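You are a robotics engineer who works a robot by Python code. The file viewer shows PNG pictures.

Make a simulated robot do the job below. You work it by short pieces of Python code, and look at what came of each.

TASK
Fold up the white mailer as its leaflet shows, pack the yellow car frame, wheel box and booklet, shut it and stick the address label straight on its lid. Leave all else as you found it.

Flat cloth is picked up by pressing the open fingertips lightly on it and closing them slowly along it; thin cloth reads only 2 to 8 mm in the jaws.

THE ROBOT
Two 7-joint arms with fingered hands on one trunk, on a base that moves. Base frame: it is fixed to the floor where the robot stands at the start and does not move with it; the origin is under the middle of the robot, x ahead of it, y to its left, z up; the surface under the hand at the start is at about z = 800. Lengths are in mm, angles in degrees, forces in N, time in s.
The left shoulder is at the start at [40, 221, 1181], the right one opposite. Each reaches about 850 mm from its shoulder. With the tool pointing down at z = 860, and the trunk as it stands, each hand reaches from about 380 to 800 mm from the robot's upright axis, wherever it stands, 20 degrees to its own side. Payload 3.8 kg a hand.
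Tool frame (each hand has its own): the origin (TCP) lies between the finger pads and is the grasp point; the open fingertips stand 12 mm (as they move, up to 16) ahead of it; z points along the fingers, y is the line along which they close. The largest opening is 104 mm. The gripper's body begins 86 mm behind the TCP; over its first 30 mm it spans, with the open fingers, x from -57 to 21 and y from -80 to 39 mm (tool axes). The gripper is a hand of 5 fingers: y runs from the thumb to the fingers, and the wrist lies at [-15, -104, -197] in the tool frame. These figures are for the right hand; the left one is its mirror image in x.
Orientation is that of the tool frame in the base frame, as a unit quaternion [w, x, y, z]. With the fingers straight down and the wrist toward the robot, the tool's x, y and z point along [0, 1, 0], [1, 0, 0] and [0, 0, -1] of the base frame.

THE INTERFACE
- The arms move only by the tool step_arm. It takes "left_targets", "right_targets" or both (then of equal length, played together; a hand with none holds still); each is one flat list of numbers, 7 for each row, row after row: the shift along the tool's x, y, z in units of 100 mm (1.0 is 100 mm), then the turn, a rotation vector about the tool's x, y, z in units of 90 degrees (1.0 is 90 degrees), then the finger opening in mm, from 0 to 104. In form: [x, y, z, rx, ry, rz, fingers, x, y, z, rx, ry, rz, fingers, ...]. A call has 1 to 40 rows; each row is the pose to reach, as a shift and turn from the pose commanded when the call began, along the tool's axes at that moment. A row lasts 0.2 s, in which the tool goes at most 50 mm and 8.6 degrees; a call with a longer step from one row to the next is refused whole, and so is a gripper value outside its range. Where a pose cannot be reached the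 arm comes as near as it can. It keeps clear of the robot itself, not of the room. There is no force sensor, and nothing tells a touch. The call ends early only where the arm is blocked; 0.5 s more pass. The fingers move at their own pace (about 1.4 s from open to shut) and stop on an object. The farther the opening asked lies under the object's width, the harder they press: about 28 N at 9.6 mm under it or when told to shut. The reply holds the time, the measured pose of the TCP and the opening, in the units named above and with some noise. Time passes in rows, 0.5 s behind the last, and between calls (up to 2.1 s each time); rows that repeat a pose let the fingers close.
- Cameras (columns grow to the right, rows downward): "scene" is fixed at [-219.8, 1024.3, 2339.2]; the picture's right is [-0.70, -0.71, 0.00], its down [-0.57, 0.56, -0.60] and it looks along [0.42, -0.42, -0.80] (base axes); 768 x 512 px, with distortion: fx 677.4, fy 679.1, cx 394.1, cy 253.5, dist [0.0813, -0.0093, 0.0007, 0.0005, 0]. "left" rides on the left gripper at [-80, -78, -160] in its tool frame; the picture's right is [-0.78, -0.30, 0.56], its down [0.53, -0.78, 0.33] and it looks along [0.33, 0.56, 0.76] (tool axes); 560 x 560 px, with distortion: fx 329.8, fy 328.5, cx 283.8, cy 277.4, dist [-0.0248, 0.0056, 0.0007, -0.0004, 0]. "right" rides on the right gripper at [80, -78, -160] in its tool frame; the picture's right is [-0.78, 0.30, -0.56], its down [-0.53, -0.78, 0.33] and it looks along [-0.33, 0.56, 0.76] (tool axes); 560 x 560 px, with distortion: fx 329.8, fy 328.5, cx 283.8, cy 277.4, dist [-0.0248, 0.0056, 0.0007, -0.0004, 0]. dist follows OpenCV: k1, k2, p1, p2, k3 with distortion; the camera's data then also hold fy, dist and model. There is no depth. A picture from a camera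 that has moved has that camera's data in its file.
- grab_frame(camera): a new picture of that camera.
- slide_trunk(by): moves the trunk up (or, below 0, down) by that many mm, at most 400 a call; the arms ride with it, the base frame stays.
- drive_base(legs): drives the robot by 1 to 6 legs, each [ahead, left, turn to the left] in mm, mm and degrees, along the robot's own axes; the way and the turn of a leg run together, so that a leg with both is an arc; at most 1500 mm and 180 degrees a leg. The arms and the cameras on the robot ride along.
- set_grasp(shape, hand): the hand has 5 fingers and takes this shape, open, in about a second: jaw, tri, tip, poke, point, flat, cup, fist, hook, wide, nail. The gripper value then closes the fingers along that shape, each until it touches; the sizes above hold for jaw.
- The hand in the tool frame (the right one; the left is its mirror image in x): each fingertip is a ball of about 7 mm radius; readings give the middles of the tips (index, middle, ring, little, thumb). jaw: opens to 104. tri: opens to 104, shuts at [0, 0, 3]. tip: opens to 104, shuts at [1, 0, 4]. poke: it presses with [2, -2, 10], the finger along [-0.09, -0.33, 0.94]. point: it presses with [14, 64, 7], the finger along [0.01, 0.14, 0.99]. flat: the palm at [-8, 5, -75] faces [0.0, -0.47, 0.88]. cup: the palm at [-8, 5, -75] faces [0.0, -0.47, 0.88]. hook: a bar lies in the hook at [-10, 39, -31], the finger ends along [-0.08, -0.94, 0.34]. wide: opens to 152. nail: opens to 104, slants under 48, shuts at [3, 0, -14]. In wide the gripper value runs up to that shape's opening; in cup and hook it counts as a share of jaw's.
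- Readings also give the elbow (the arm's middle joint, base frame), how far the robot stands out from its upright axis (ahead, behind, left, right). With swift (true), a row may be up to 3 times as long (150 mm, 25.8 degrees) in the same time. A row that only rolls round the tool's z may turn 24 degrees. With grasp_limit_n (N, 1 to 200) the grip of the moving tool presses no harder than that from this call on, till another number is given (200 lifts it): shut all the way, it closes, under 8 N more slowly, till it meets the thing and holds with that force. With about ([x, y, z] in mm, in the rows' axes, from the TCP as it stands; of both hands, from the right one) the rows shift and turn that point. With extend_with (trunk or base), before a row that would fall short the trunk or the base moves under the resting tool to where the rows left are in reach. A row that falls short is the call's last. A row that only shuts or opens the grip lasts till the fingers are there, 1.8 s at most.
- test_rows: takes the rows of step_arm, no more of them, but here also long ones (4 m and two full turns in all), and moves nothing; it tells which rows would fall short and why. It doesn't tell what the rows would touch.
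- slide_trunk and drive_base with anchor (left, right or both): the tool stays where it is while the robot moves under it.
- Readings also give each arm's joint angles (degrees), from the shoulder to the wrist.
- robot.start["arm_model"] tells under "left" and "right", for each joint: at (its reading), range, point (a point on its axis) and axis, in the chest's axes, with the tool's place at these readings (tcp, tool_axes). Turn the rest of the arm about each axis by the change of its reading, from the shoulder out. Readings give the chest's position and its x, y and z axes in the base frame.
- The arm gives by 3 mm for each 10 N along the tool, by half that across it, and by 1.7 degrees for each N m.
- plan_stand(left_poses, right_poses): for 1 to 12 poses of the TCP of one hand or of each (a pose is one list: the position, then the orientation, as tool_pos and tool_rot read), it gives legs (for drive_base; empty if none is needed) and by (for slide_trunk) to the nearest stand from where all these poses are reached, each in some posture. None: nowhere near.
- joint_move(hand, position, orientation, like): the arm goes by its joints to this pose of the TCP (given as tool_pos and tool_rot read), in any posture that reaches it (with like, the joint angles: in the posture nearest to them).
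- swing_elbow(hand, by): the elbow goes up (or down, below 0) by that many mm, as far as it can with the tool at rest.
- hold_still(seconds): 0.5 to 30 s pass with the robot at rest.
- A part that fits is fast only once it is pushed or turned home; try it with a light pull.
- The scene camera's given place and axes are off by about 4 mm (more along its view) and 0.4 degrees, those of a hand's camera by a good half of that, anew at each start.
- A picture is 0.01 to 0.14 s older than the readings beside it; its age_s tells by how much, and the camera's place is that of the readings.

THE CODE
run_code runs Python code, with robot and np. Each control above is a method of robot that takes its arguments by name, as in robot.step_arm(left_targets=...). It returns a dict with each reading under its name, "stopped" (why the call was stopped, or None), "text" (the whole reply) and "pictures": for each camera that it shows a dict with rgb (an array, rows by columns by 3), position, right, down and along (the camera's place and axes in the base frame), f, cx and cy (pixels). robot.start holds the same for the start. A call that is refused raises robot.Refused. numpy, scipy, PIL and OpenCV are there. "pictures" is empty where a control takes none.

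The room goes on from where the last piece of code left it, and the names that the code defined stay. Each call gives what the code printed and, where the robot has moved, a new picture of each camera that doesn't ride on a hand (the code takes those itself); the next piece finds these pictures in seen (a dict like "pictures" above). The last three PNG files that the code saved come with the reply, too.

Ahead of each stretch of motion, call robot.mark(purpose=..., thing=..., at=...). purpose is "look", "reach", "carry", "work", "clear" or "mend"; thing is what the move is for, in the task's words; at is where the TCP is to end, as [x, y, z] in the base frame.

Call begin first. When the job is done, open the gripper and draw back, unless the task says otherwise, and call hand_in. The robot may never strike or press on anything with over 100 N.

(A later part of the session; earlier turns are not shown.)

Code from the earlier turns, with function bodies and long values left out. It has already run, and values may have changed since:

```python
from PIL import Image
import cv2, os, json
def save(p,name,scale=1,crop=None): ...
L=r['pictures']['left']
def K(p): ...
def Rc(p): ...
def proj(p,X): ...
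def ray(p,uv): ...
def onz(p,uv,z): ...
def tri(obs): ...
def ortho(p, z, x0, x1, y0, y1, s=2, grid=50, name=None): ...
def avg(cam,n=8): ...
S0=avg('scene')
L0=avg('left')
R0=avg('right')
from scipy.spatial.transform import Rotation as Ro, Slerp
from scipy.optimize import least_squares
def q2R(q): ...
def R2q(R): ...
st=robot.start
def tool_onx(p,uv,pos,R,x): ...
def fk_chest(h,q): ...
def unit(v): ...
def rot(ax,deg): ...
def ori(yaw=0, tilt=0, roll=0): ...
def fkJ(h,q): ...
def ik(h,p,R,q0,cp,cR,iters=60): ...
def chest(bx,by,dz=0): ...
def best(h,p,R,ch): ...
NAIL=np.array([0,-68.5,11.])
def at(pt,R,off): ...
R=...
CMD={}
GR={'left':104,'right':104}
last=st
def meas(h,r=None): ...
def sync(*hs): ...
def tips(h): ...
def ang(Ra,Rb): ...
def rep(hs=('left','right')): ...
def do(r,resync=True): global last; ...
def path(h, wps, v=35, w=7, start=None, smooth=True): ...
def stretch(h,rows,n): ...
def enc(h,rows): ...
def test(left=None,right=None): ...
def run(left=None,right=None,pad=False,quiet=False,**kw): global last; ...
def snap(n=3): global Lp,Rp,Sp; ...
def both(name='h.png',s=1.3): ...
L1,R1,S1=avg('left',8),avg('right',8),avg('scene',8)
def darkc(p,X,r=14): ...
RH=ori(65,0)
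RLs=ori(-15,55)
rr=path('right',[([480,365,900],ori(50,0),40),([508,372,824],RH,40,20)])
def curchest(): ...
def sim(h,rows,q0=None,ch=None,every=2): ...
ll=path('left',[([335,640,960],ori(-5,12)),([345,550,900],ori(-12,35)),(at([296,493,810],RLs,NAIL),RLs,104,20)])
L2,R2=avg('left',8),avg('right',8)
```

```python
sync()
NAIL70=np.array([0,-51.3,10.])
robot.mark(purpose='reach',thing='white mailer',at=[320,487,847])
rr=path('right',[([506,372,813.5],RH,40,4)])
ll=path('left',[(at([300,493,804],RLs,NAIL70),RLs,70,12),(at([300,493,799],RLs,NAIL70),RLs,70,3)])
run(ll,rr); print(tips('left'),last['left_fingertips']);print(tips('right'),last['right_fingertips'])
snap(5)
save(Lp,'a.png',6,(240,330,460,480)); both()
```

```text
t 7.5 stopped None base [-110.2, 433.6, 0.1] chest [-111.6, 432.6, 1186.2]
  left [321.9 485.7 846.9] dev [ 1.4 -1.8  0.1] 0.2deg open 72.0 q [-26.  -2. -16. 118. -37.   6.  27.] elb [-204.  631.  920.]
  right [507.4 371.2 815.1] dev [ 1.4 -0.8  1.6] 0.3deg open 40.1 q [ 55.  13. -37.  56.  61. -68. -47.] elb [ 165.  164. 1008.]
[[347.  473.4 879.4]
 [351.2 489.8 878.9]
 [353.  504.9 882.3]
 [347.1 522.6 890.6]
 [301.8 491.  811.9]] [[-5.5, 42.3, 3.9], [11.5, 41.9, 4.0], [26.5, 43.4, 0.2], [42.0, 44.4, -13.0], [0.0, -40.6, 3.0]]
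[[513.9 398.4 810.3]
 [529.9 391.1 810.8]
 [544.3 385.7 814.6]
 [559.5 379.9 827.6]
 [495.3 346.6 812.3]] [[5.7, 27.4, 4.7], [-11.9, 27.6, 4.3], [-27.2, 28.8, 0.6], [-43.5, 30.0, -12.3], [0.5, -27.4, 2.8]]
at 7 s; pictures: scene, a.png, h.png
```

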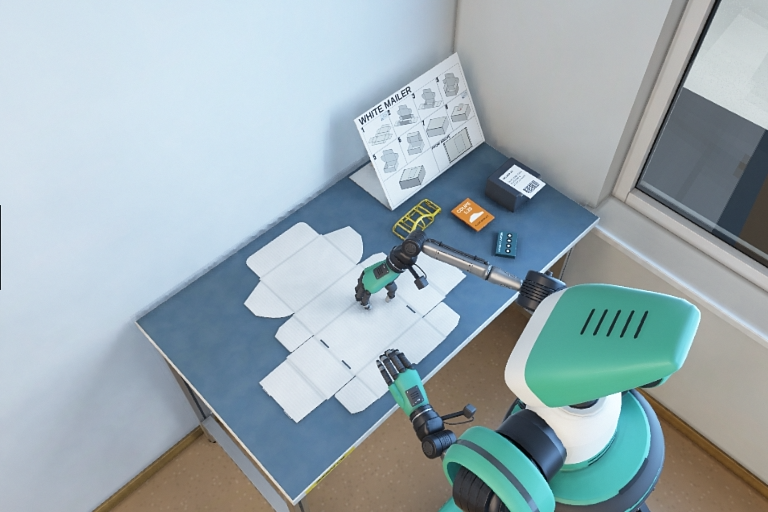

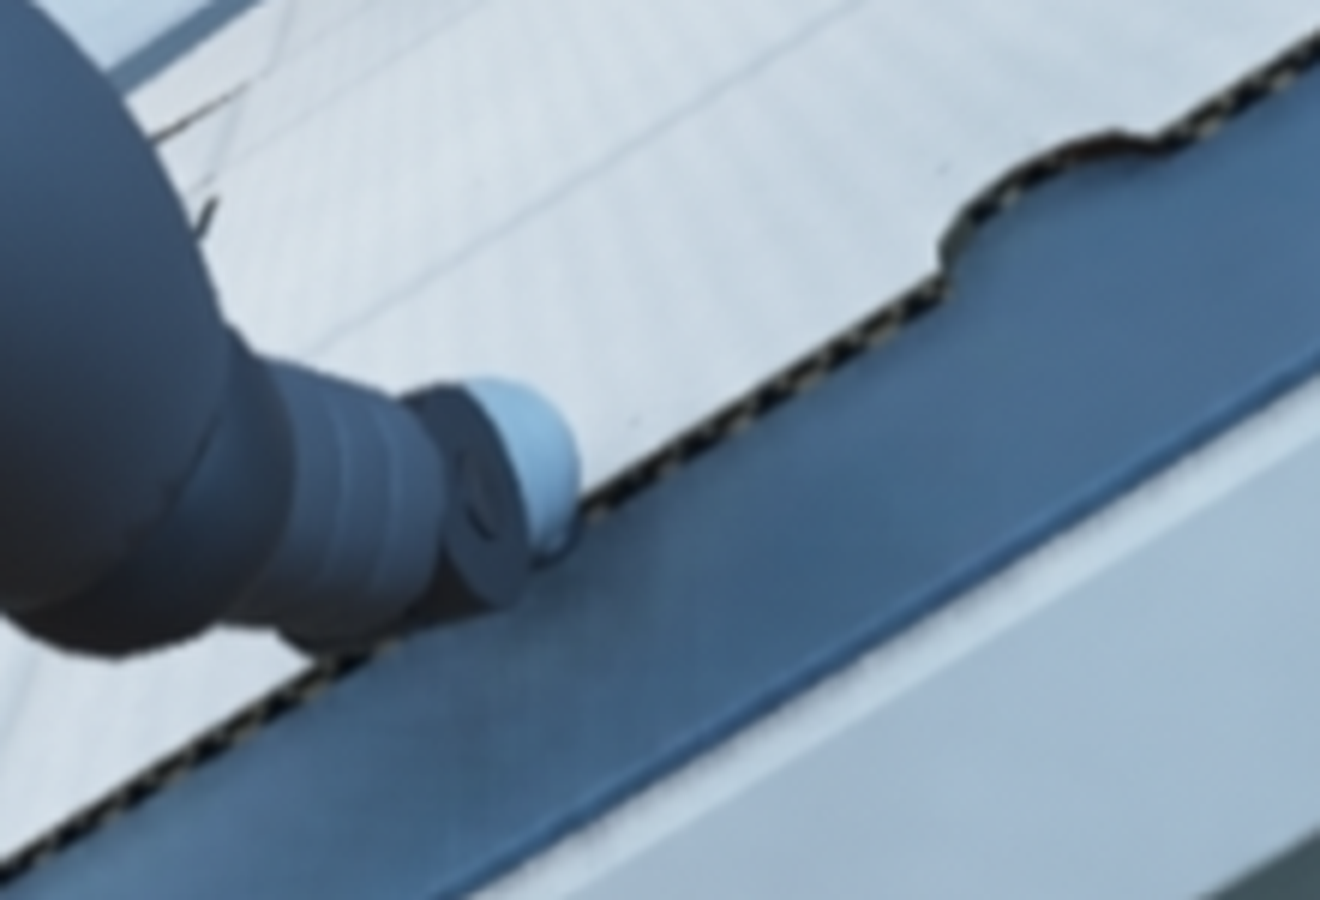

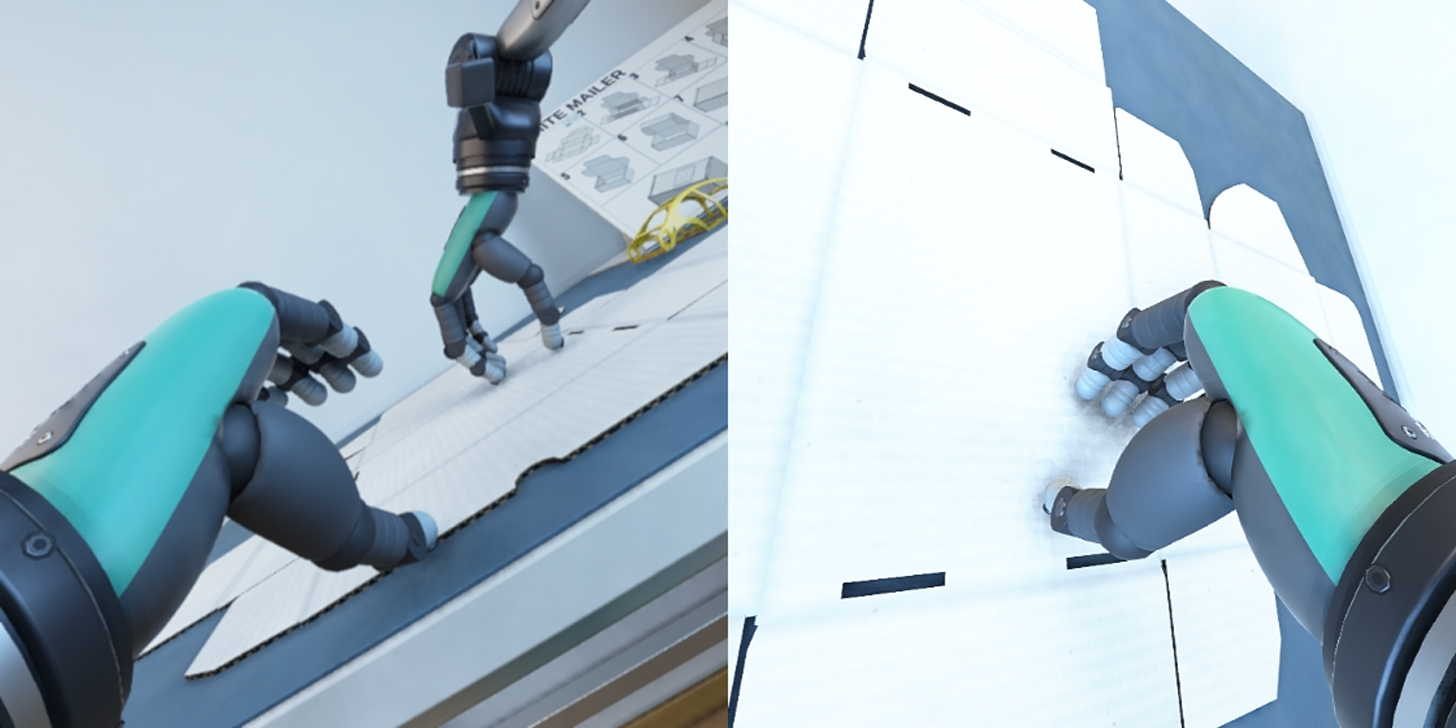

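```python
CMD['left']=(CMD['left'][0]+[0.9,-2.1,0.1],CMD['left'][1]); CMD['right']=(CMD['right'][0]+[2.2,-0.1,0.5],CMD['right'][1])
pL=CMD['left'][0].copy()
robot.mark(purpose='work',thing='white mailer: front wall',at=list(pL+[9,0,-2]))
rr=path('right',[(CMD['right'][0]+[0,0,-2.5],None,None,2)])
ll=path('left',[(pL+[0,0,-2],None,None,2),(pL+[9,0,-2],None,None,3)])
run(ll,rr,pad=True); print(tips('left'),last['left_fingertips']);print(tips('right'),last['right_fingertips'])
snap(5)
save(Lp,'a.png',6,(240,330,460,480)); both()
```

```text
t 8.8 stopped None base [-110.3, 433.6, 0.1] chest [-111.8, 432.9, 1185.5]
  left [328.4 485.9 846.8] dev [-2.   0.5  1.9] 0.3deg open 68.4 q [-25.  -2. -16. 117. -34.   5.  24.] elb [-197.  638.  917.]
  right [507.8 371.6 815.1] dev [-0.4 -0.3  3.6] 0.5deg open 38.9 q [ 56.  13. -37.  56.  61. -68. -48.] elb [ 162.  168. 1011.]
[[353.4 473.4 879.2]
 [357.7 489.8 878.9]
 [359.4 504.9 882.4]
 [353.5 522.5 890.8]
 [304.7 492.1 808.8]] [[-5.5, 42.3, 3.9], [11.5, 41.9, 4.0], [26.5, 43.4, 0.2], [42.0, 44.4, -13.0], [-0.3, -45.2, 1.7]]
[[514.4 398.8 810.3]
 [530.4 391.4 810.8]
 [544.7 386.  814.6]
 [559.9 380.2 827.6]
 [497.3 347.4 812.5]] [[5.7, 27.4, 4.7], [-11.9, 27.6, 4.3], [-27.2, 28.8, 0.6], [-43.5, 30.0, -12.3], [-0.8, -26.4, 2.7]]
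at 9 s; pictures: scene, a.png, h.png
```

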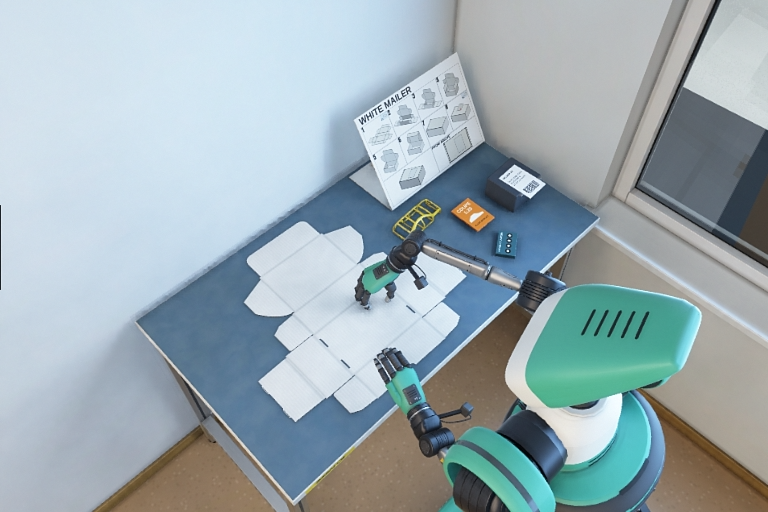

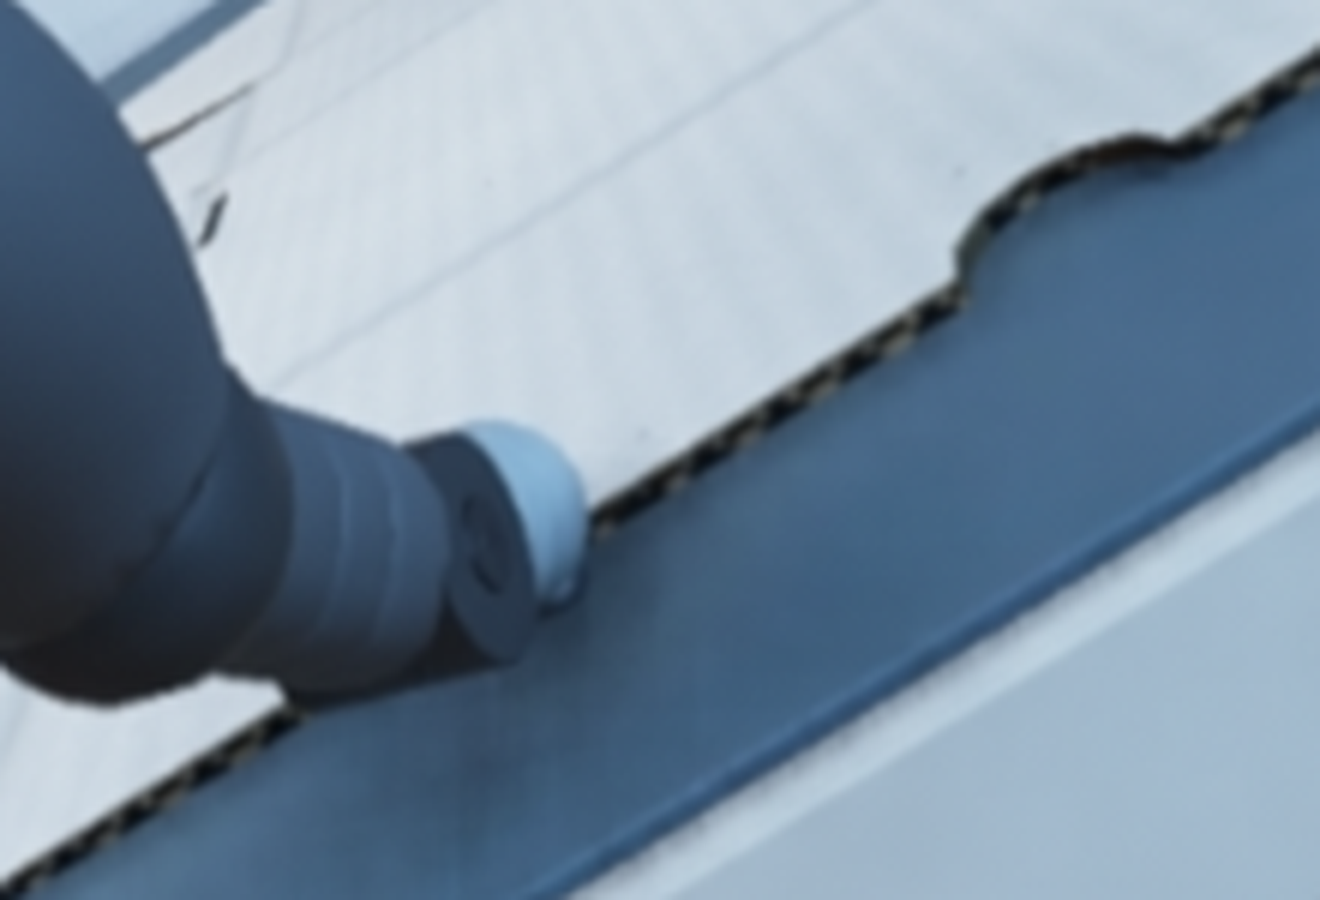

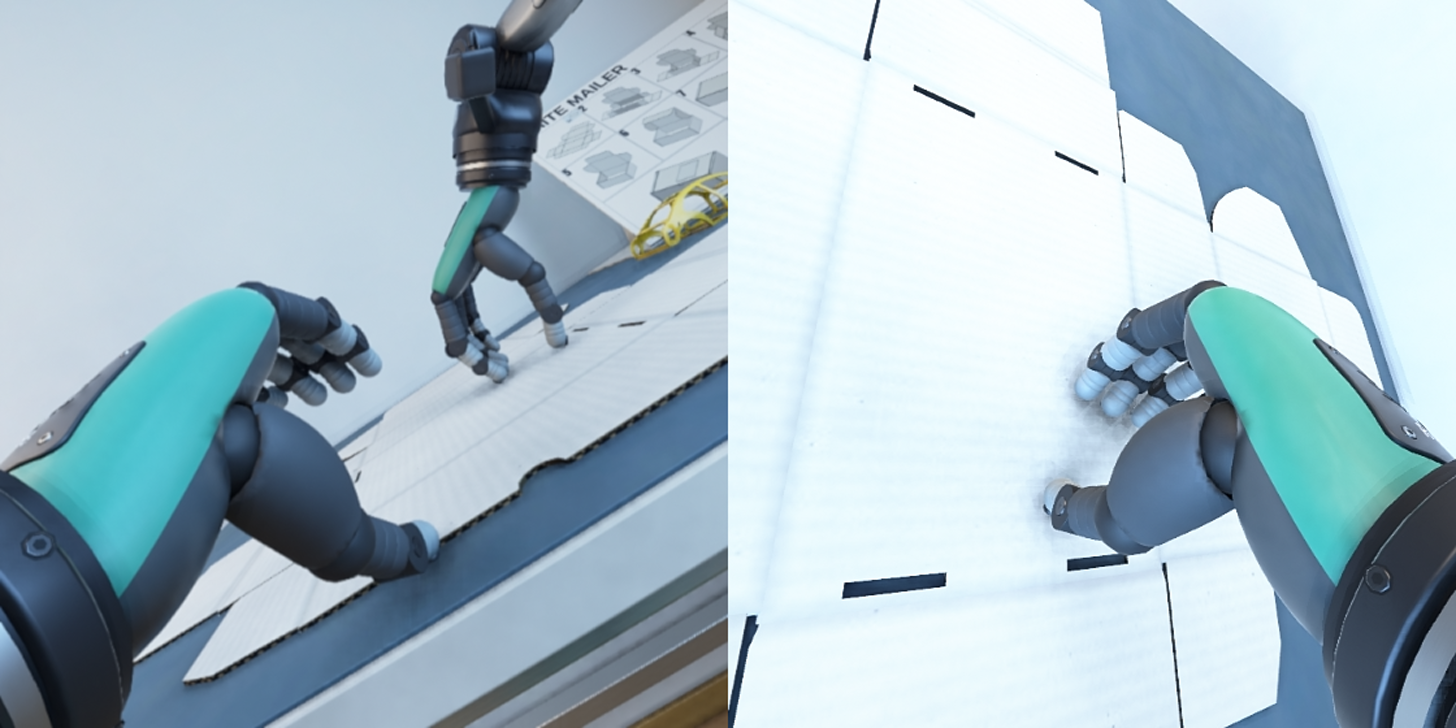

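```python
pL=CMD['left'][0].copy()
ll=path('left',[(pL+[0.5,0,6],None,None,3),(pL+[2,0,16],None,None,5)])
run(ll); print(tips('left'),last['left_fingertips'])
snap(5)
save(Lp,'a.png',4,(200,280,560,520))
```

```text
t 10.2 stopped None base [-110.2, 433.6, 0.1] chest [-112.5, 433.3, 1184.6]
  left [332.3 484.3 862.3] dev [-0.1 -1.1  1.4] 0.3deg open 68.3 q [-24.  -0. -17. 119. -34.   2.  24.] elb [-190.  641.  916.]
  right [507.9 372.2 815.3] dev [-0.3  0.3  3.8] 0.5deg open 38.1 q [ 55.  13. -37.  56.  61. -68. -48.] elb [ 163.  165. 1010.]
[[357.2 471.8 894.8]
 [361.5 488.2 894.5]
 [363.2 503.3 897.9]
 [357.4 520.9 906.3]
 [310.9 490.4 825. ]] [[-5.5, 42.3, 3.9], [11.5, 41.9, 4.0], [26.5, 43.4, 0.2], [42.0, 44.4, -13.0], [0.2, -43.3, 3.0]]
at 10 s; pictures: scene, a.png
```

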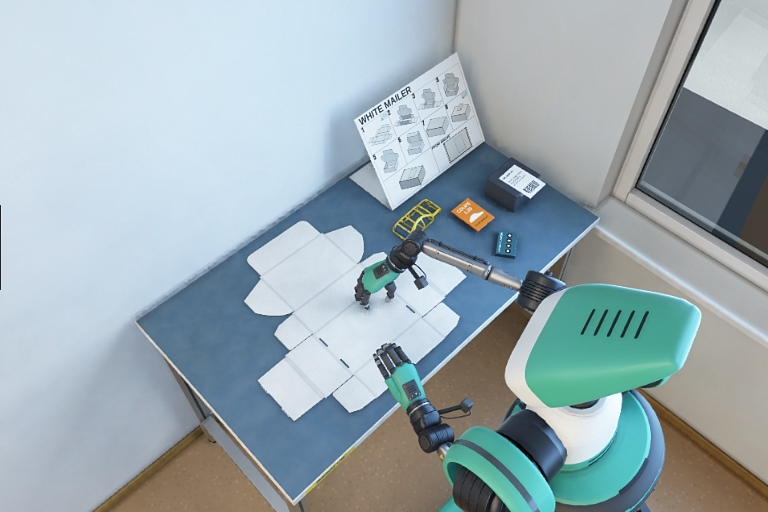

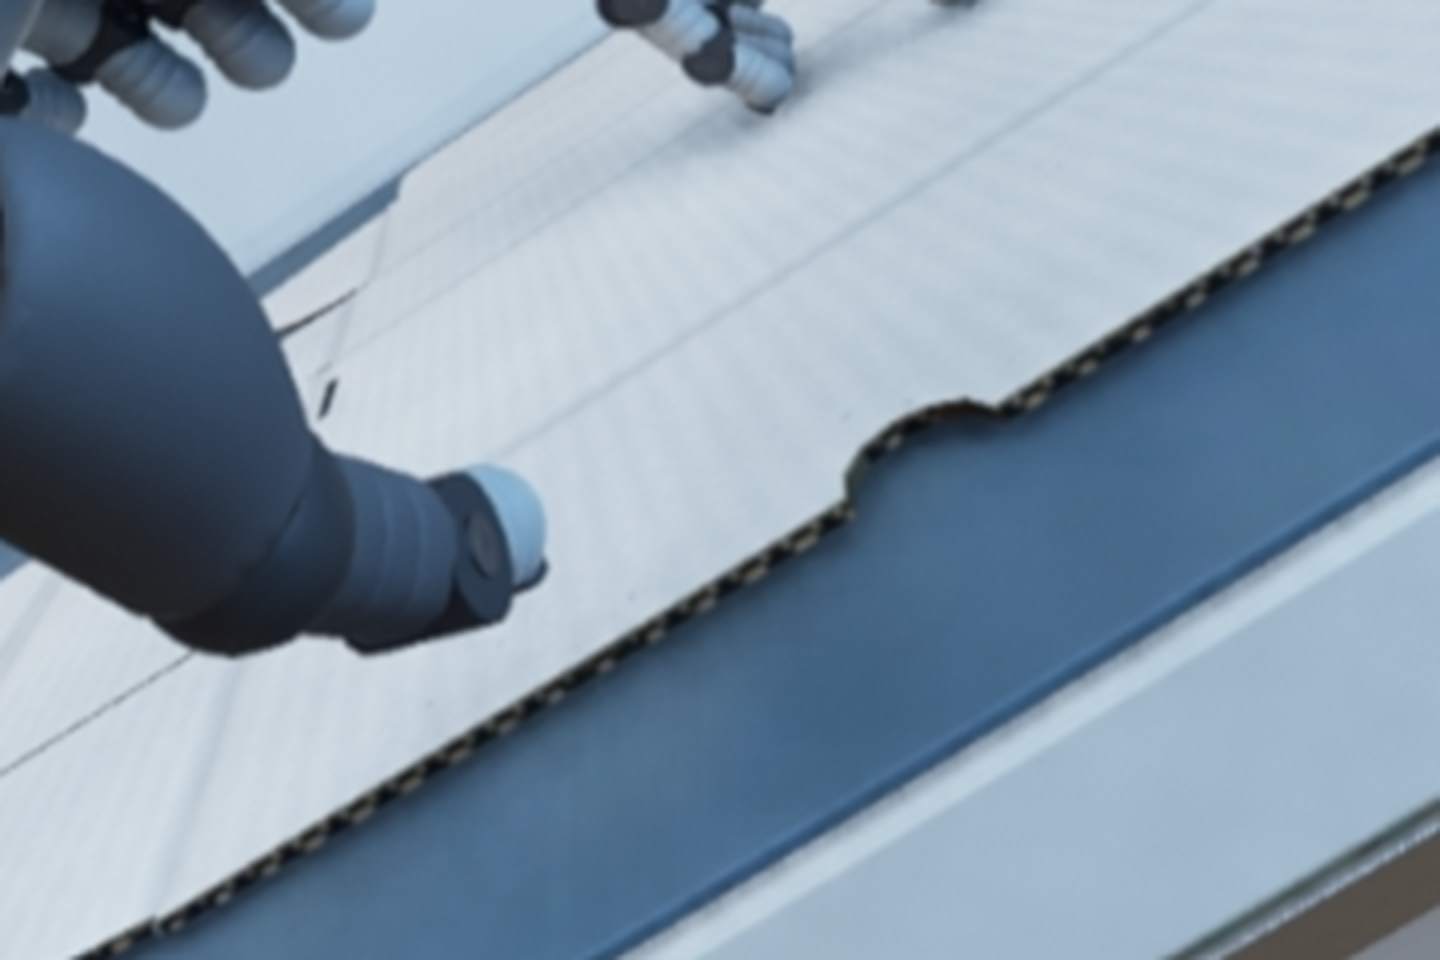

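```python
# box model: panels in flat (u,v) coordinates, hinges as lines; angles positive = folded inward
U,VS,VE,H=79.5,124.5,121.5,88.
def mir(P): return [(a,-b) for a,b in P]
earF=[(-U-2,VE),(-U-2,192),(-U-6,195.5),(-U-69,195.5),(-U-82,171),(-U-86,VE)]
earB=[(-a,b) for a,b in earF]
dust=[(U+H+2,111.5),(U+H+5,126),(U+H+14,142),(U+H+28,158),(U+H+46,175),(U+H+68,190.5),(U+H+122,190.5),(U+H+149,111.5)]
PAN={'base':(None,None,None,[(-U,-VS),(-U,VS),(U,VS),(U,-VS)]),
'F':('base',(-U,0),(0,1),[(-U,-VE),(-U,VE),(-U-H,VE),(-U-H,10),(-U-H+7,7),(-U-H+10,0),(-U-H+7,-7),(-U-H,-10),(-U-H,-VE)]),
'B':('base',(U,0),(0,-1),[(U,-VE),(U,VE),(U+H,VE),(U+H,-VE)]),
'lid':('B',(U+H,0),(0,-1),[(U+H,-111.5),(U+H,111.5),(U+H+155,111.5),(U+H+155,-111.5)]),
'tuck':('lid',(U+H+155,0),(0,-1),[(U+H+155,-108),(U+H+155,108),(U+H+217,108),(U+H+231,102),(U+H+237,88),(U+H+237,-88),(U+H+231,-102),(U+H+217,-108)])}
for s,n in((1,'L'),(-1,'R')):
    f=(lambda P:P) if s==1 else mir
    PAN['eF'+n]=('F',(0,s*VE),(s,0),f(earF)); PAN['eB'+n]=('B',(0,s*VE),(s,0),f(earB))
    PAN['d'+n]=('lid',(0,s*111.5),(s,0),f(dust))
    PAN['o'+n]=('base',(0,s*VS),(s,0),f([(-81,VS),(81,VS),(81,VS+H),(-81,VS+H)]))
    PAN['s'+n]=('o'+n,(0,s*(VS+H)),(s,0),f([(-77,VS+H),(77,VS+H),(77,VS+H+7),(-77,VS+H+7)]))
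    PAN['i'+n]=('s'+n,(0,s*(VS+H+7)),(s,0),f([(-77,VS+H+7),(77,VS+H+7),(74,305),(-74,305)]))
BX={'x':475.5,'y':434.,'z':801.5,'yaw':0.,'pitch':0.,'roll':0.}
for k in PAN:
    if k!='base': BX[k]=0.
def frames(B):
    T={'base':(rot([0,0,1],B['yaw'])@rot([0,1,0],B['pitch'])@rot([1,0,0],B['roll']),np.array([B['x'],B['y'],B['z']]))}
    for k,(par,pt,ax,_) in PAN.items():
        if par is None: continue
        R=cv2.Rodrigues(np.array([ax[0],ax[1],0.])*np.radians(B[k]))[0];p=np.array([pt[0],pt[1],0.]);Rp_,tp=T[par]
        T[k]=(Rp_@R,Rp_@(p-R@p)+tp)
    return T
def bp(k,u,v,w=0,B=None,**kw):
    R,t=frames({**(B or BX),**kw})[k]; return R@np.array([u,v,w],float)+t
def polys(B,w=0):
    T=frames(B); P={k:np.c_[np.array(PAN[k][3]),np.full(len(PAN[k][3]),w)]@T[k][0].T+T[k][1] for k in PAN}
    for i,(a,b) in enumerate([(42,116.7),(-42,116.7),(42,-116.7),(-42,-116.7)]):
        P['slot%d'%i]=np.array([[a-16,b-2,w],[a+16,b-2,w],[a+16,b+2,w],[a-16,b+2,w]])@T['base'][0].T+T['base'][1]
    return P
def overlay(p,name=None,s=2,crop=None,B=None,pts=None,only=None,w=1.5):
    im=cv2.resize(np.asarray(p['rgb']).astype(np.uint8),None,fx=s,fy=s,interpolation=cv2.INTER_CUBIC)
    for k,P in polys(B or BX,w).items():
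        if only and k not in only: continue
        for a,b in zip(P,np.roll(P,-1,0)):
            uv=proj(p,a+np.linspace(0,1,12)[:,None]*(b-a)); uv=uv[uv[:,0]>-5000]
            if len(uv)>1: cv2.polylines(im,[(((uv+.5)*s-.5)*16).astype(np.int32)],False,(255,0,0),1,cv2.LINE_AA,4)
    if pts is not None:
        for uv in proj(p,pts): cv2.drawMarker(im,tuple(((uv+.5)*s).astype(int)),(255,0,255),0,12,1)
    if crop: im=im[int(crop[1]*s):int(crop[3]*s),int(crop[0]*s):int(crop[2]*s)]
    if name: Image.fromarray(im).save(name)
    return im
def fit(obs,keys,B=None,show=True):
    # obs: (picture, panel, (u,v[,w]), pixel)
    B=dict(B or BX)
    def res(x):
        b={**B,**dict(zip(keys,x))};T=frames(b)
        return np.concatenate([proj(p,T[k][0]@np.array((list(uv)+[0])[:3],float)+T[k][1])[0]-px for p,k,uv,px in obs])
    r=least_squares(res,[B[k] for k in keys]); B.update(zip(keys,r.x))
    if show: print({k:round(float(B[k]),1) for k in keys},'res',r.fun)
    return B
SL=[(42,116.7),(-42,116.7),(42,-116.7),(-42,-116.7)]
def slotobs(p,idx,r=8): return [(p,'base',(*SL[i],1.5),darkc(p,bp('base',*SL[i],1.5),r)) for i in idx]
B0=fit(slotobs(S1,[0,1,2,3]),['x','y','yaw'])
B1=fit(slotobs(Sp,[0,1,3]),['x','y','yaw'])
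for k in ['x','y','yaw']: BX[k]+=B1[k]-B0[k]
print(BX['x'],BX['y'],BX['yaw'])
overlay(Sp,'a.png',4,(230,200,500,440)); overlay(Lp,'b.png'); overlay(Rp,'c.png')
```

```text
{'x': 473.5, 'y': 436.5, 'yaw': 0.0} res [-0.2  0.1 -0.   0.2 -0.  -0.3  0.3 -0. ]
{'x': 476.7, 'y': 436.5, 'yaw': -0.9} res [-0.3 -0.1  0.1  0.2  0.2 -0.2]
478.72932098989315 433.9476135982316 -0.9590197405269552
at 10 s; pictures: a.png, b.png, c.png
```

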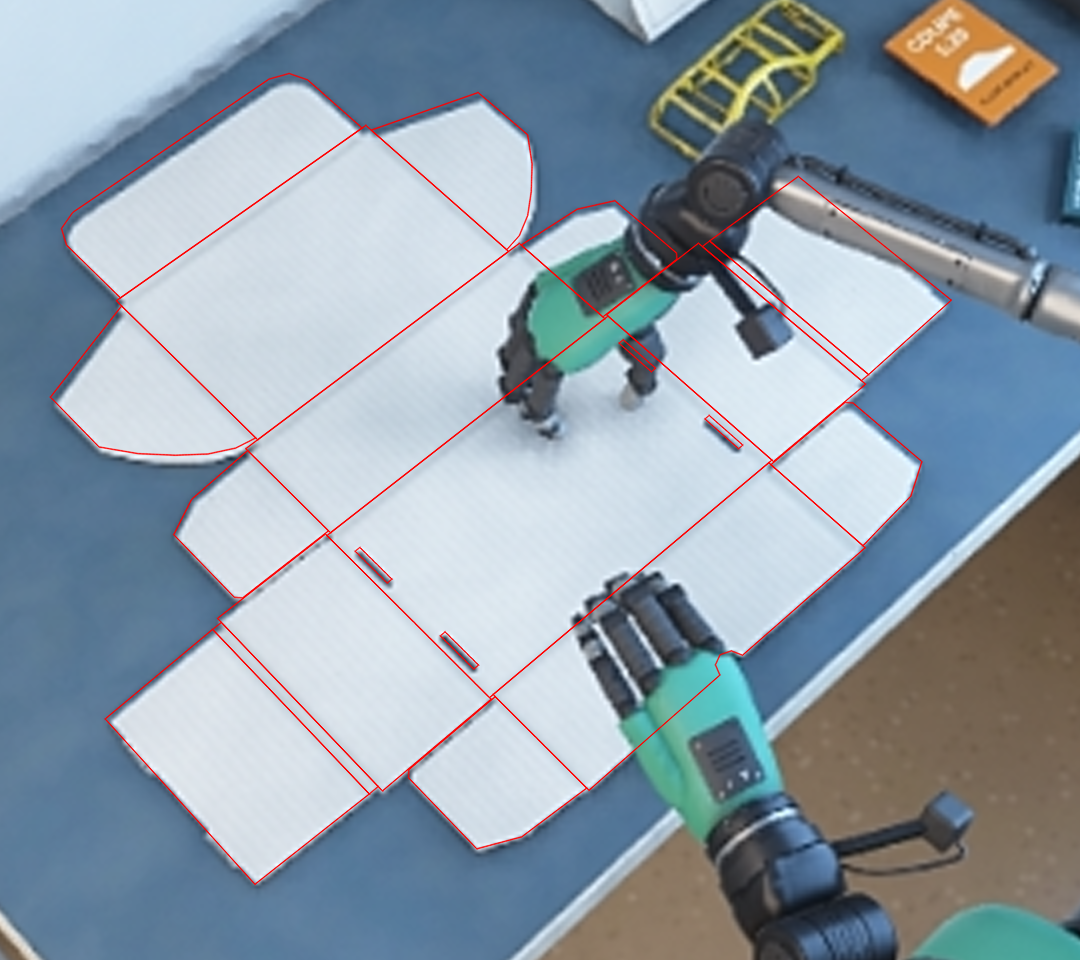

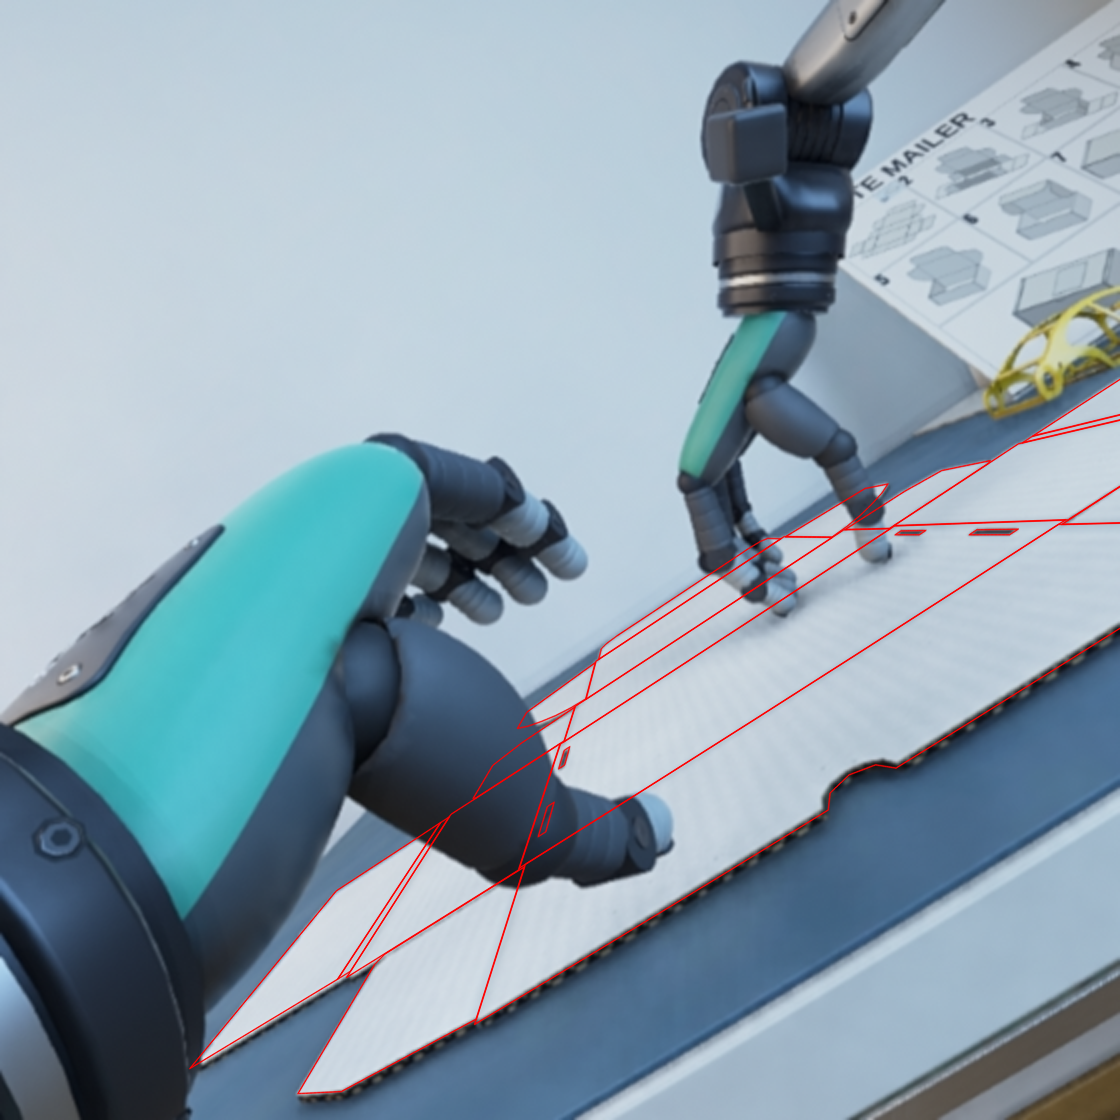

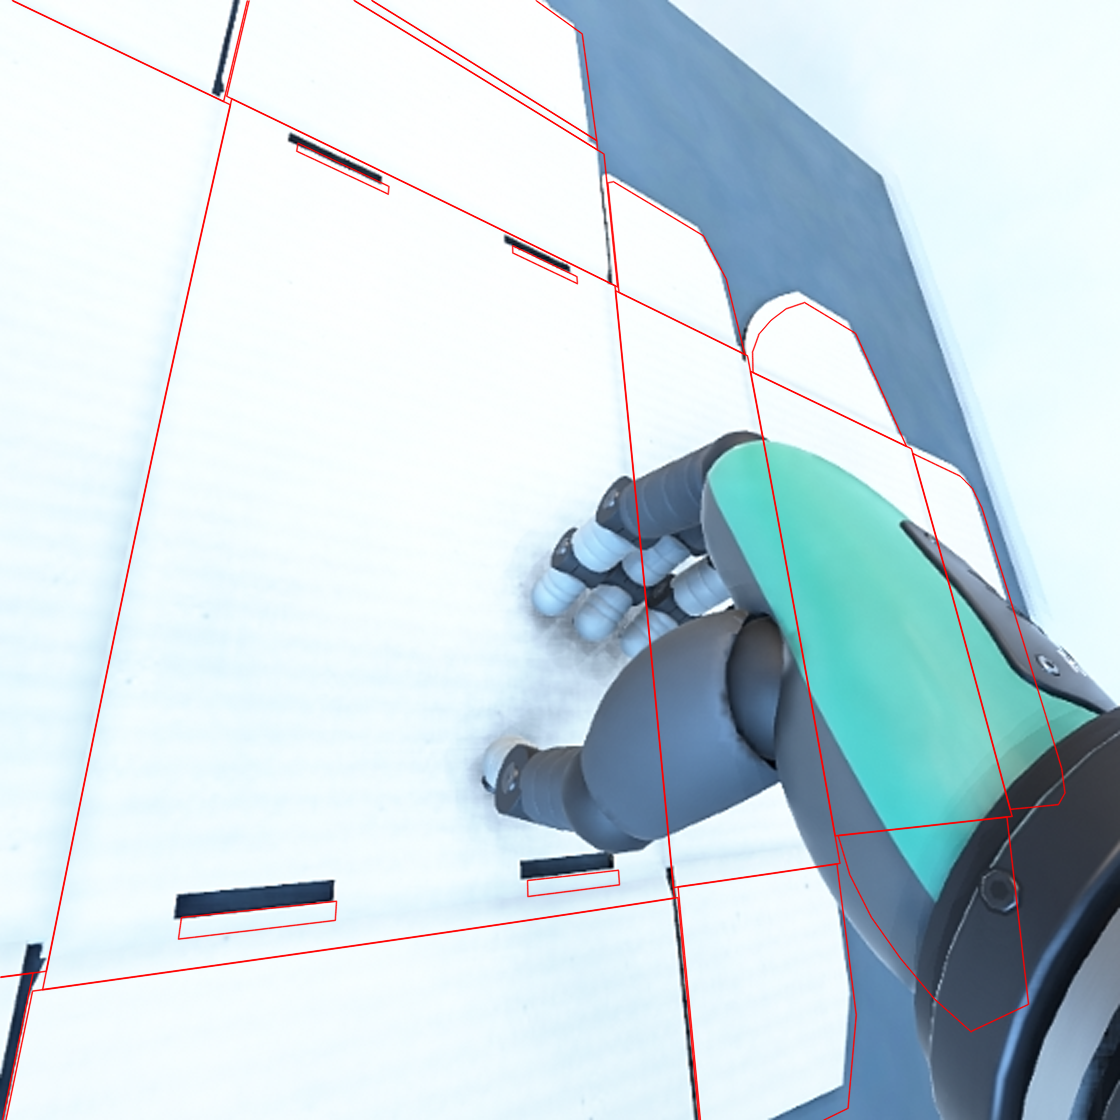

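```python
from scipy.ndimage import map_coordinates
def corr(p,c):
    q=dict(p); R=Rc(p); dR=Ro.from_rotvec(np.radians(c[3:6])).as_matrix()
    q['position']=p['position']+R.T@c[:3]; R2_=dR@R; q['right'],q['down'],q['along']=R2_; return q
def outline_pts(B):
    out=[]
    def seg(k,a,b,n):
        a=np.array(a,float);b=np.array(b,float)
        for t in np.linspace(.2,.8,n): out.append((k,a+t*(b-a),unit(b-a)))
    for s,n in((1,'L'),(-1,'R')):
        seg('eF'+n,(-U-6,s*195.5),(-U-69,s*195.5),3);seg('eB'+n,(U+6,s*195.5),(U+69,s*195.5),3)
        seg('F',(-U-H,s*12),(-U-H,s*VE),4);seg('d'+n,(U+H+68,s*190.5),(U+H+122,s*190.5),3)
        seg('i'+n,(-77,s*219.5),(-74,s*305),3);seg('i'+n,(77,s*219.5),(74,s*305),3);seg('i'+n,(-25,s*305),(25,s*305),3)
        seg('tuck',(U+H+155,s*108),(U+H+217,s*108),2)
    seg('tuck',(U+H+237,88),(U+H+237,-88),4)
    return out
def edge_obs(p,B,rng=9):
    g=p['rgb'].astype(float);res=[]
    for k,uv,d in outline_pts(B):
        X=bp(k,*uv,1.5,B=B);a=proj(p,X)[0];b=proj(p,bp(k,*(uv+d),1.5,B=B))[0]
        if not(12<a[0]<g.shape[1]-12 and 12<a[1]<g.shape[0]-12): continue
        t=unit(b-a);n=np.array([-t[1],t[0]]);ss=np.arange(-rng,rng+.01,.25);P=a+ss[:,None]*n
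        c=np.stack([map_coordinates(g[...,i],[P[:,1],P[:,0]],order=1) for i in range(3)],1)
        if c[0,0]<c[-1,0]: c=c[::-1];P=P[::-1]
        wh,bl=c[:6].mean(0),c[-6:].mean(0)
        if wh.min()<150 or not(bl[2]>bl[0]*1.25 and bl[2]>95 and bl[0]<wh[0]*.65): continue
        lo=c[:,0].min();th=(wh[0]+lo)/2;i=np.argmax(c[:,0]<th)
        if i<6 or c[:i-6,0].min(initial=255)<wh[0]*.88: continue
        f=(c[i-1,0]-th)/(c[i-1,0]-c[i,0]);res.append((k,uv,P[i-1]+f*(P[i]-P[i-1]),n))
    return res
Bi={**BX,'x':475.5,'y':434.,'yaw':0}
views=[('left',L0,[1,2,3]),('left',L1,[0,1]),('left',L2,[2,3]),('right',R1,[0,2,3]),('right',R2,[0,1,3]),('scene',S1,[0,1,2,3])]
OB=[]
for c,p,idx in views:
    so=[(SL[i],darkc(p,bp('base',*SL[i],1.5,B=Bi),8 if c=='scene' else (17 if p is not R2 else (50 if i==3 else 30)))) for i in idx]
    eo=edge_obs(p,Bi,5 if c=='scene' else 9); OB.append((c,p,so,eo)); print(c,len(eo))
def resid(x):
    cal={'left':x[0:6],'right':x[6:12],'scene':x[12:18]};B={**Bi,'x':x[18],'y':x[19],'z':x[20],'yaw':x[21]};sc=x[22]
    Rb,tb=frames(B)['base'];r=[]
    W=lambda uv:Rb@np.array([uv[0]*sc,uv[1]*sc,1.5])+tb
    for c,p,so,eo in OB:
        q=corr(p,cal[c])
        for uv,px in so: r+=list((proj(q,W(uv))[0]-px)/0.7)
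        for k,uv,px,n in eo: r.append((proj(q,W(uv))[0]-px)@n/1.5)
    r+=list(x[0:3]/2)+list(x[3:6]/.22)+list(x[6:9]/2)+list(x[9:12]/.22)+list(x[12:15]/[4,4,8])+list(x[15:18]/.4)+[(x[20]-801.5)/3]
    return np.array(r)
sol=least_squares(resid,np.r_[np.zeros(18),475.5,434,801.5,0,1],loss='soft_l1')
with np.printoptions(precision=2): print(sol.x[:18].reshape(3,6),sol.x[18:],np.sqrt(np.mean(sol.fun**2)),np.abs(sol.fun).max())
print(sol.x[22])
```

```text
left 37
left 23
left 21
right 26
right 12
scene 38
[[ -0.34   1.47   0.37  -0.13   0.06  -0.24]
 [  0.88  -0.23  -1.99   0.58  -0.17  -0.11]
 [  0.71  -0.04 -11.3   -0.09   0.03   0.02]] [475.38 435.38 801.08   0.02   1.  ] 0.4251092066971262 2.618113814705894
0.999191997073793
at 10 s; pictures: none, as the robot has not moved
```

```python
CAL={'left':sol.x[0:6],'right':sol.x[6:12],'scene':sol.x[12:18]}
_avg=avg
def avg(cam,n=8): return corr(_avg(cam,n),CAL[cam])
L0,L1,L2=[corr(p,CAL['left']) for p in (L0,L1,L2)];R0,R1,R2=[corr(p,CAL['right']) for p in (R0,R1,R2)];S0,S1=[corr(p,CAL['scene']) for p in (S0,S1)]
BX['z']=801.2
snap(); BX=fit(slotobs(Sp,[0,1,3])+slotobs(Rp,[0,1],30),['x','y','yaw'])
print(bp('F',-U-H,-30))
Rn=ori(-10,10)
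ll=path('left',[([322,450,870],ori(-12,32)),([318,407,840],Rn,None,25),([318,406,835],Rn,None,5)])
test(ll)
robot.mark(purpose='mend',thing='white mailer: front wall',at=[318,406,835])
run(ll)
do(robot.set_grasp(shape='nail',hand='left'),False); GR['left']=104
run(path('left',[([318,406,828],Rn,30,3)]))
print(last['left_fingertips'],tips('left'))
snap(5); overlay(Lp,'a.png',3,(150,200,500,520)); both()
```

```text
{'x': 477.6, 'y': 436.4, 'yaw': -0.6} res [ 0.2  0.5  0.5  0.5 -0.1  0.3  0.2 -0.   0.1  0.2]
[309.8 408.2 801.2]
left 8 rows: every row is in reach
left fingertips at the last pose, as now bent (base frame): [[359.0, 393.0, 839.0], [362.0, 410.0, 839.0], [365.0, 425.0, 843.0], [366.0, 440.0, 856.0], [277.0, 413.0, 825.0]]
t 12.2 stopped None base [-110.3, 433.6, 0.1] chest [-112.4, 434.9, 1184.6]
  left [317.6 408.1 836. ] dev [-0.4  2.1  1. ] 0.3deg open 68.4 q [  5.  -0. -39. 118. -23. -75.  26.] elb [-56. 632. 887.]
  right [507.5 373.5 814.5] dev [-0.7  1.6  3. ] 0.5deg open 41.5 q [ 55.  13. -37.  56.  61. -68. -48.] elb [ 164.  164. 1010.]
t 14.2 stopped None base [-110.2, 433.6, 0.1] chest [-112.5, 434.7, 1184.4]
  left [317.8 406.3 829.4] dev [-0.2  0.3  1.4] 0.4deg open 41.9 q [  8.   4. -42. 117. -20. -75.  31.] elb [-41. 654. 888.]
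  right [507.  373.4 814.6] dev [-1.2  1.5  3.1] 0.5deg open 40.6 q [ 55.  13. -37.  56.  61. -68. -48.] elb [ 168.  163. 1010.]
[[-1.3, 27.6, -14.0], [9.1, -3.8, -47.6], [24.5, -6.8, -54.9], [36.0, -8.0, -61.7], [-1.9, -23.7, -14.8]] [[341.9 400.8 848.1]
 [307.2 417.2 875.6]
 [305.6 433.1 882.3]
 [305.2 444.8 888.8]
 [291.9 408.8 839.7]]
at 15 s; pictures: scene, a.png, h.png
```

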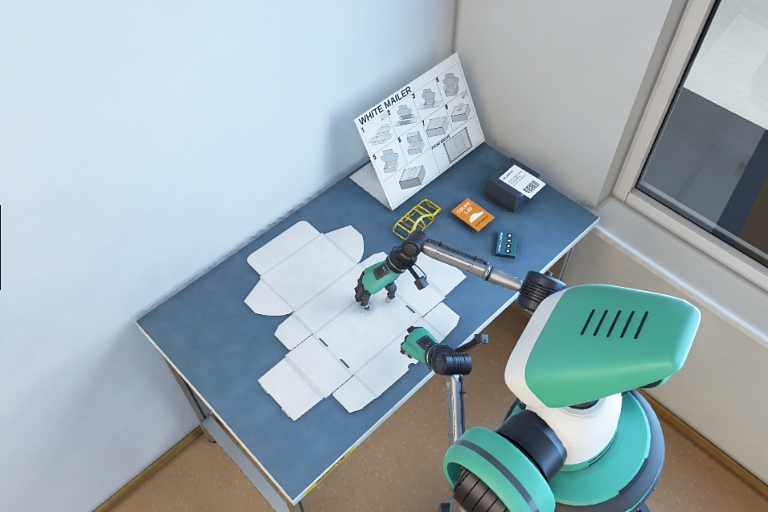

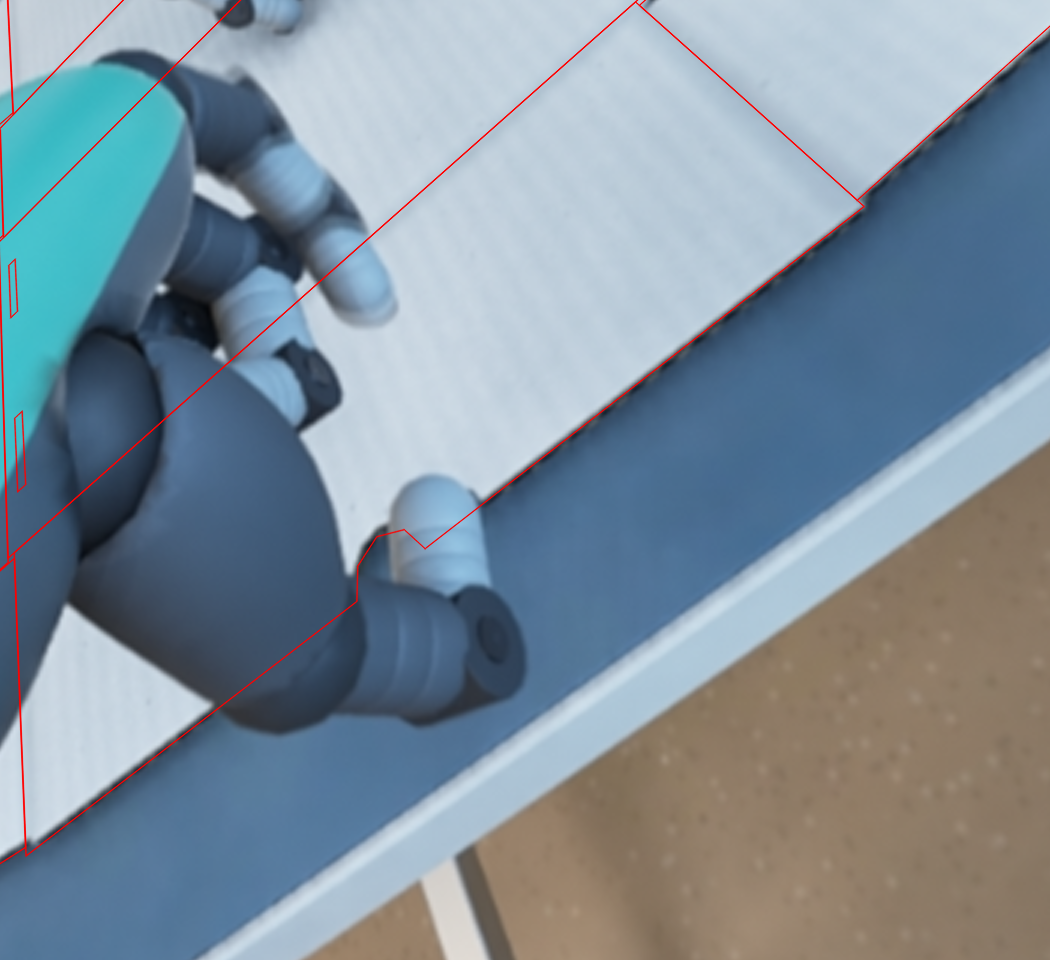

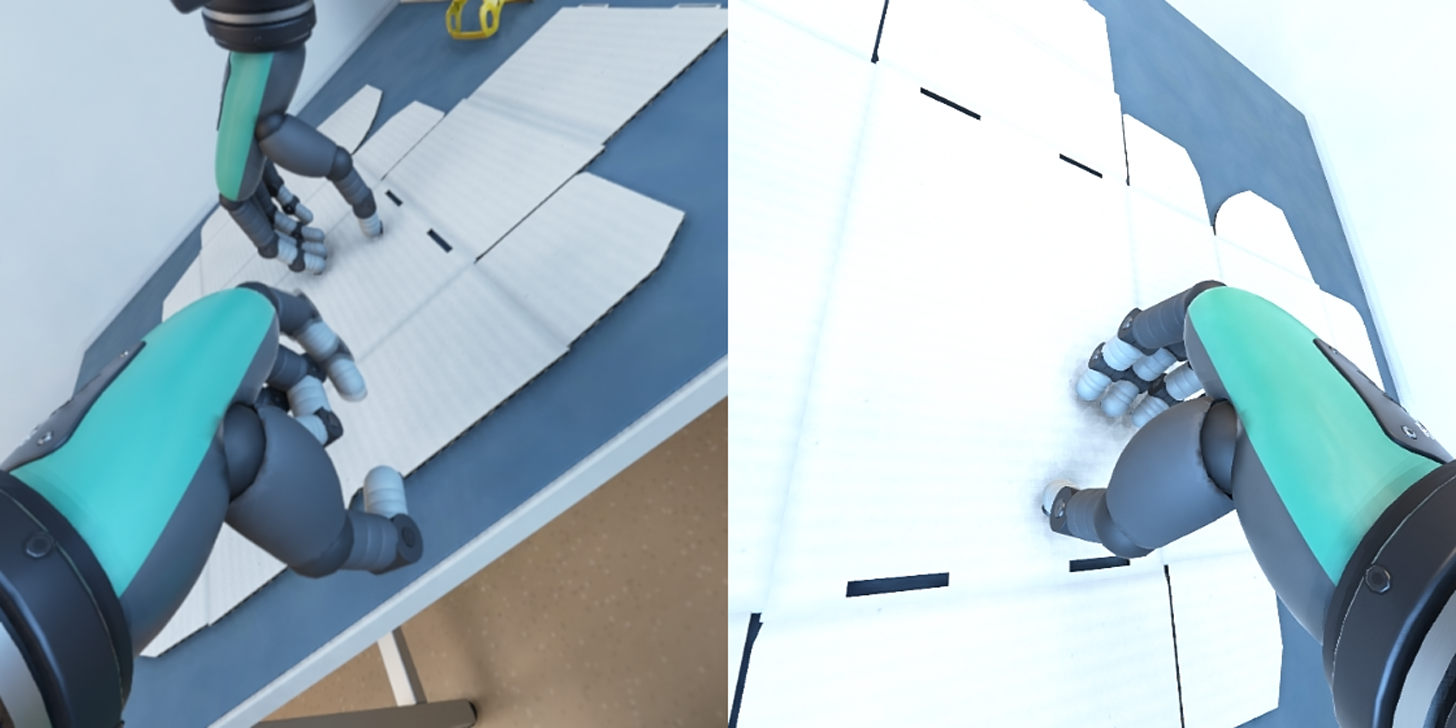

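```python
CAMT={'left':(np.array([-80,-78,-160.])),'right':np.array([80,-78,-160.])}
_Lraw=_avg('left',1)
p_,R_=meas('left')
def toolpose(h,n=4):
    p=_avg(h,n); s=st; 
    ref=REF[h]; R=Rc(p).T@ref[1]; u,_,vt=np.linalg.svd(R);R=u@vt
    return p['position']-R@ref[0],R
REF={}
for h,p in (('left',L),('right',R)):
    pp,RR=np.array(st[h+'_tool_pos']),q2R(st[h+'_tool_rot'])
    REF[h]=((p['position']-pp)@RR,Rc(p)@RR); print(REF[h][0])
snap(6); pt,Rt=toolpose('left'); print(pt,p_)
save(Lp,'a.png',8,(230,260,360,450))
```

```text
[ -81.7  -78.9 -157.8]
Traceback (most recent call last):
  File "code18", line 12, in <module>
    REF[h]=((p['position']-pp)@RR,Rc(p)@RR); print(REF[h][0])
             ~^^^^^^^^^^^^
IndexError: only integers, slices (`:`), ellipsis (`...`), numpy.newaxis (`None`) and integer or boolean arrays are valid indices
at 15 s; pictures: none, as the robot has not moved
```

```python
def orth(M): u,_,vt=np.linalg.svd(M); return u@vt
ML=Rc(L)@q2R(st['left_tool_rot'])
_r=_avg('right',4); MR=Rc(_r)@meas('right')[1]
with np.printoptions(precision=4): print(ML,MR)
Mx=np.diag([-1,1,1.]); MLm=orth((ML+Mx@MR@Mx)/2)
REF={'left':(np.array([-80,-78,-160.]),MLm),'right':(np.array([80,-78,-160.]),Mx@MLm@Mx)}
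snap(6); pt,Rt=toolpose('left'); print(pt,meas('left')[0],toolpose('right')[0],meas('right')[0])
save(Lp,'a.png',8,(230,260,360,450))
```

```text
[[-0.7773 -0.2955  0.5553]
 [ 0.5337 -0.7771  0.3335]
 [ 0.333   0.5556  0.7619]] [[-0.7766  0.297  -0.5556]
 [-0.5337 -0.7787  0.3299]
 [-0.3347  0.5527  0.7632]]
[317.3 405.1 829.8] [317.8 406.3 829.4] [505.9 373.7 816.5] [507.  373.4 814.6]
at 15 s; pictures: a.png
```

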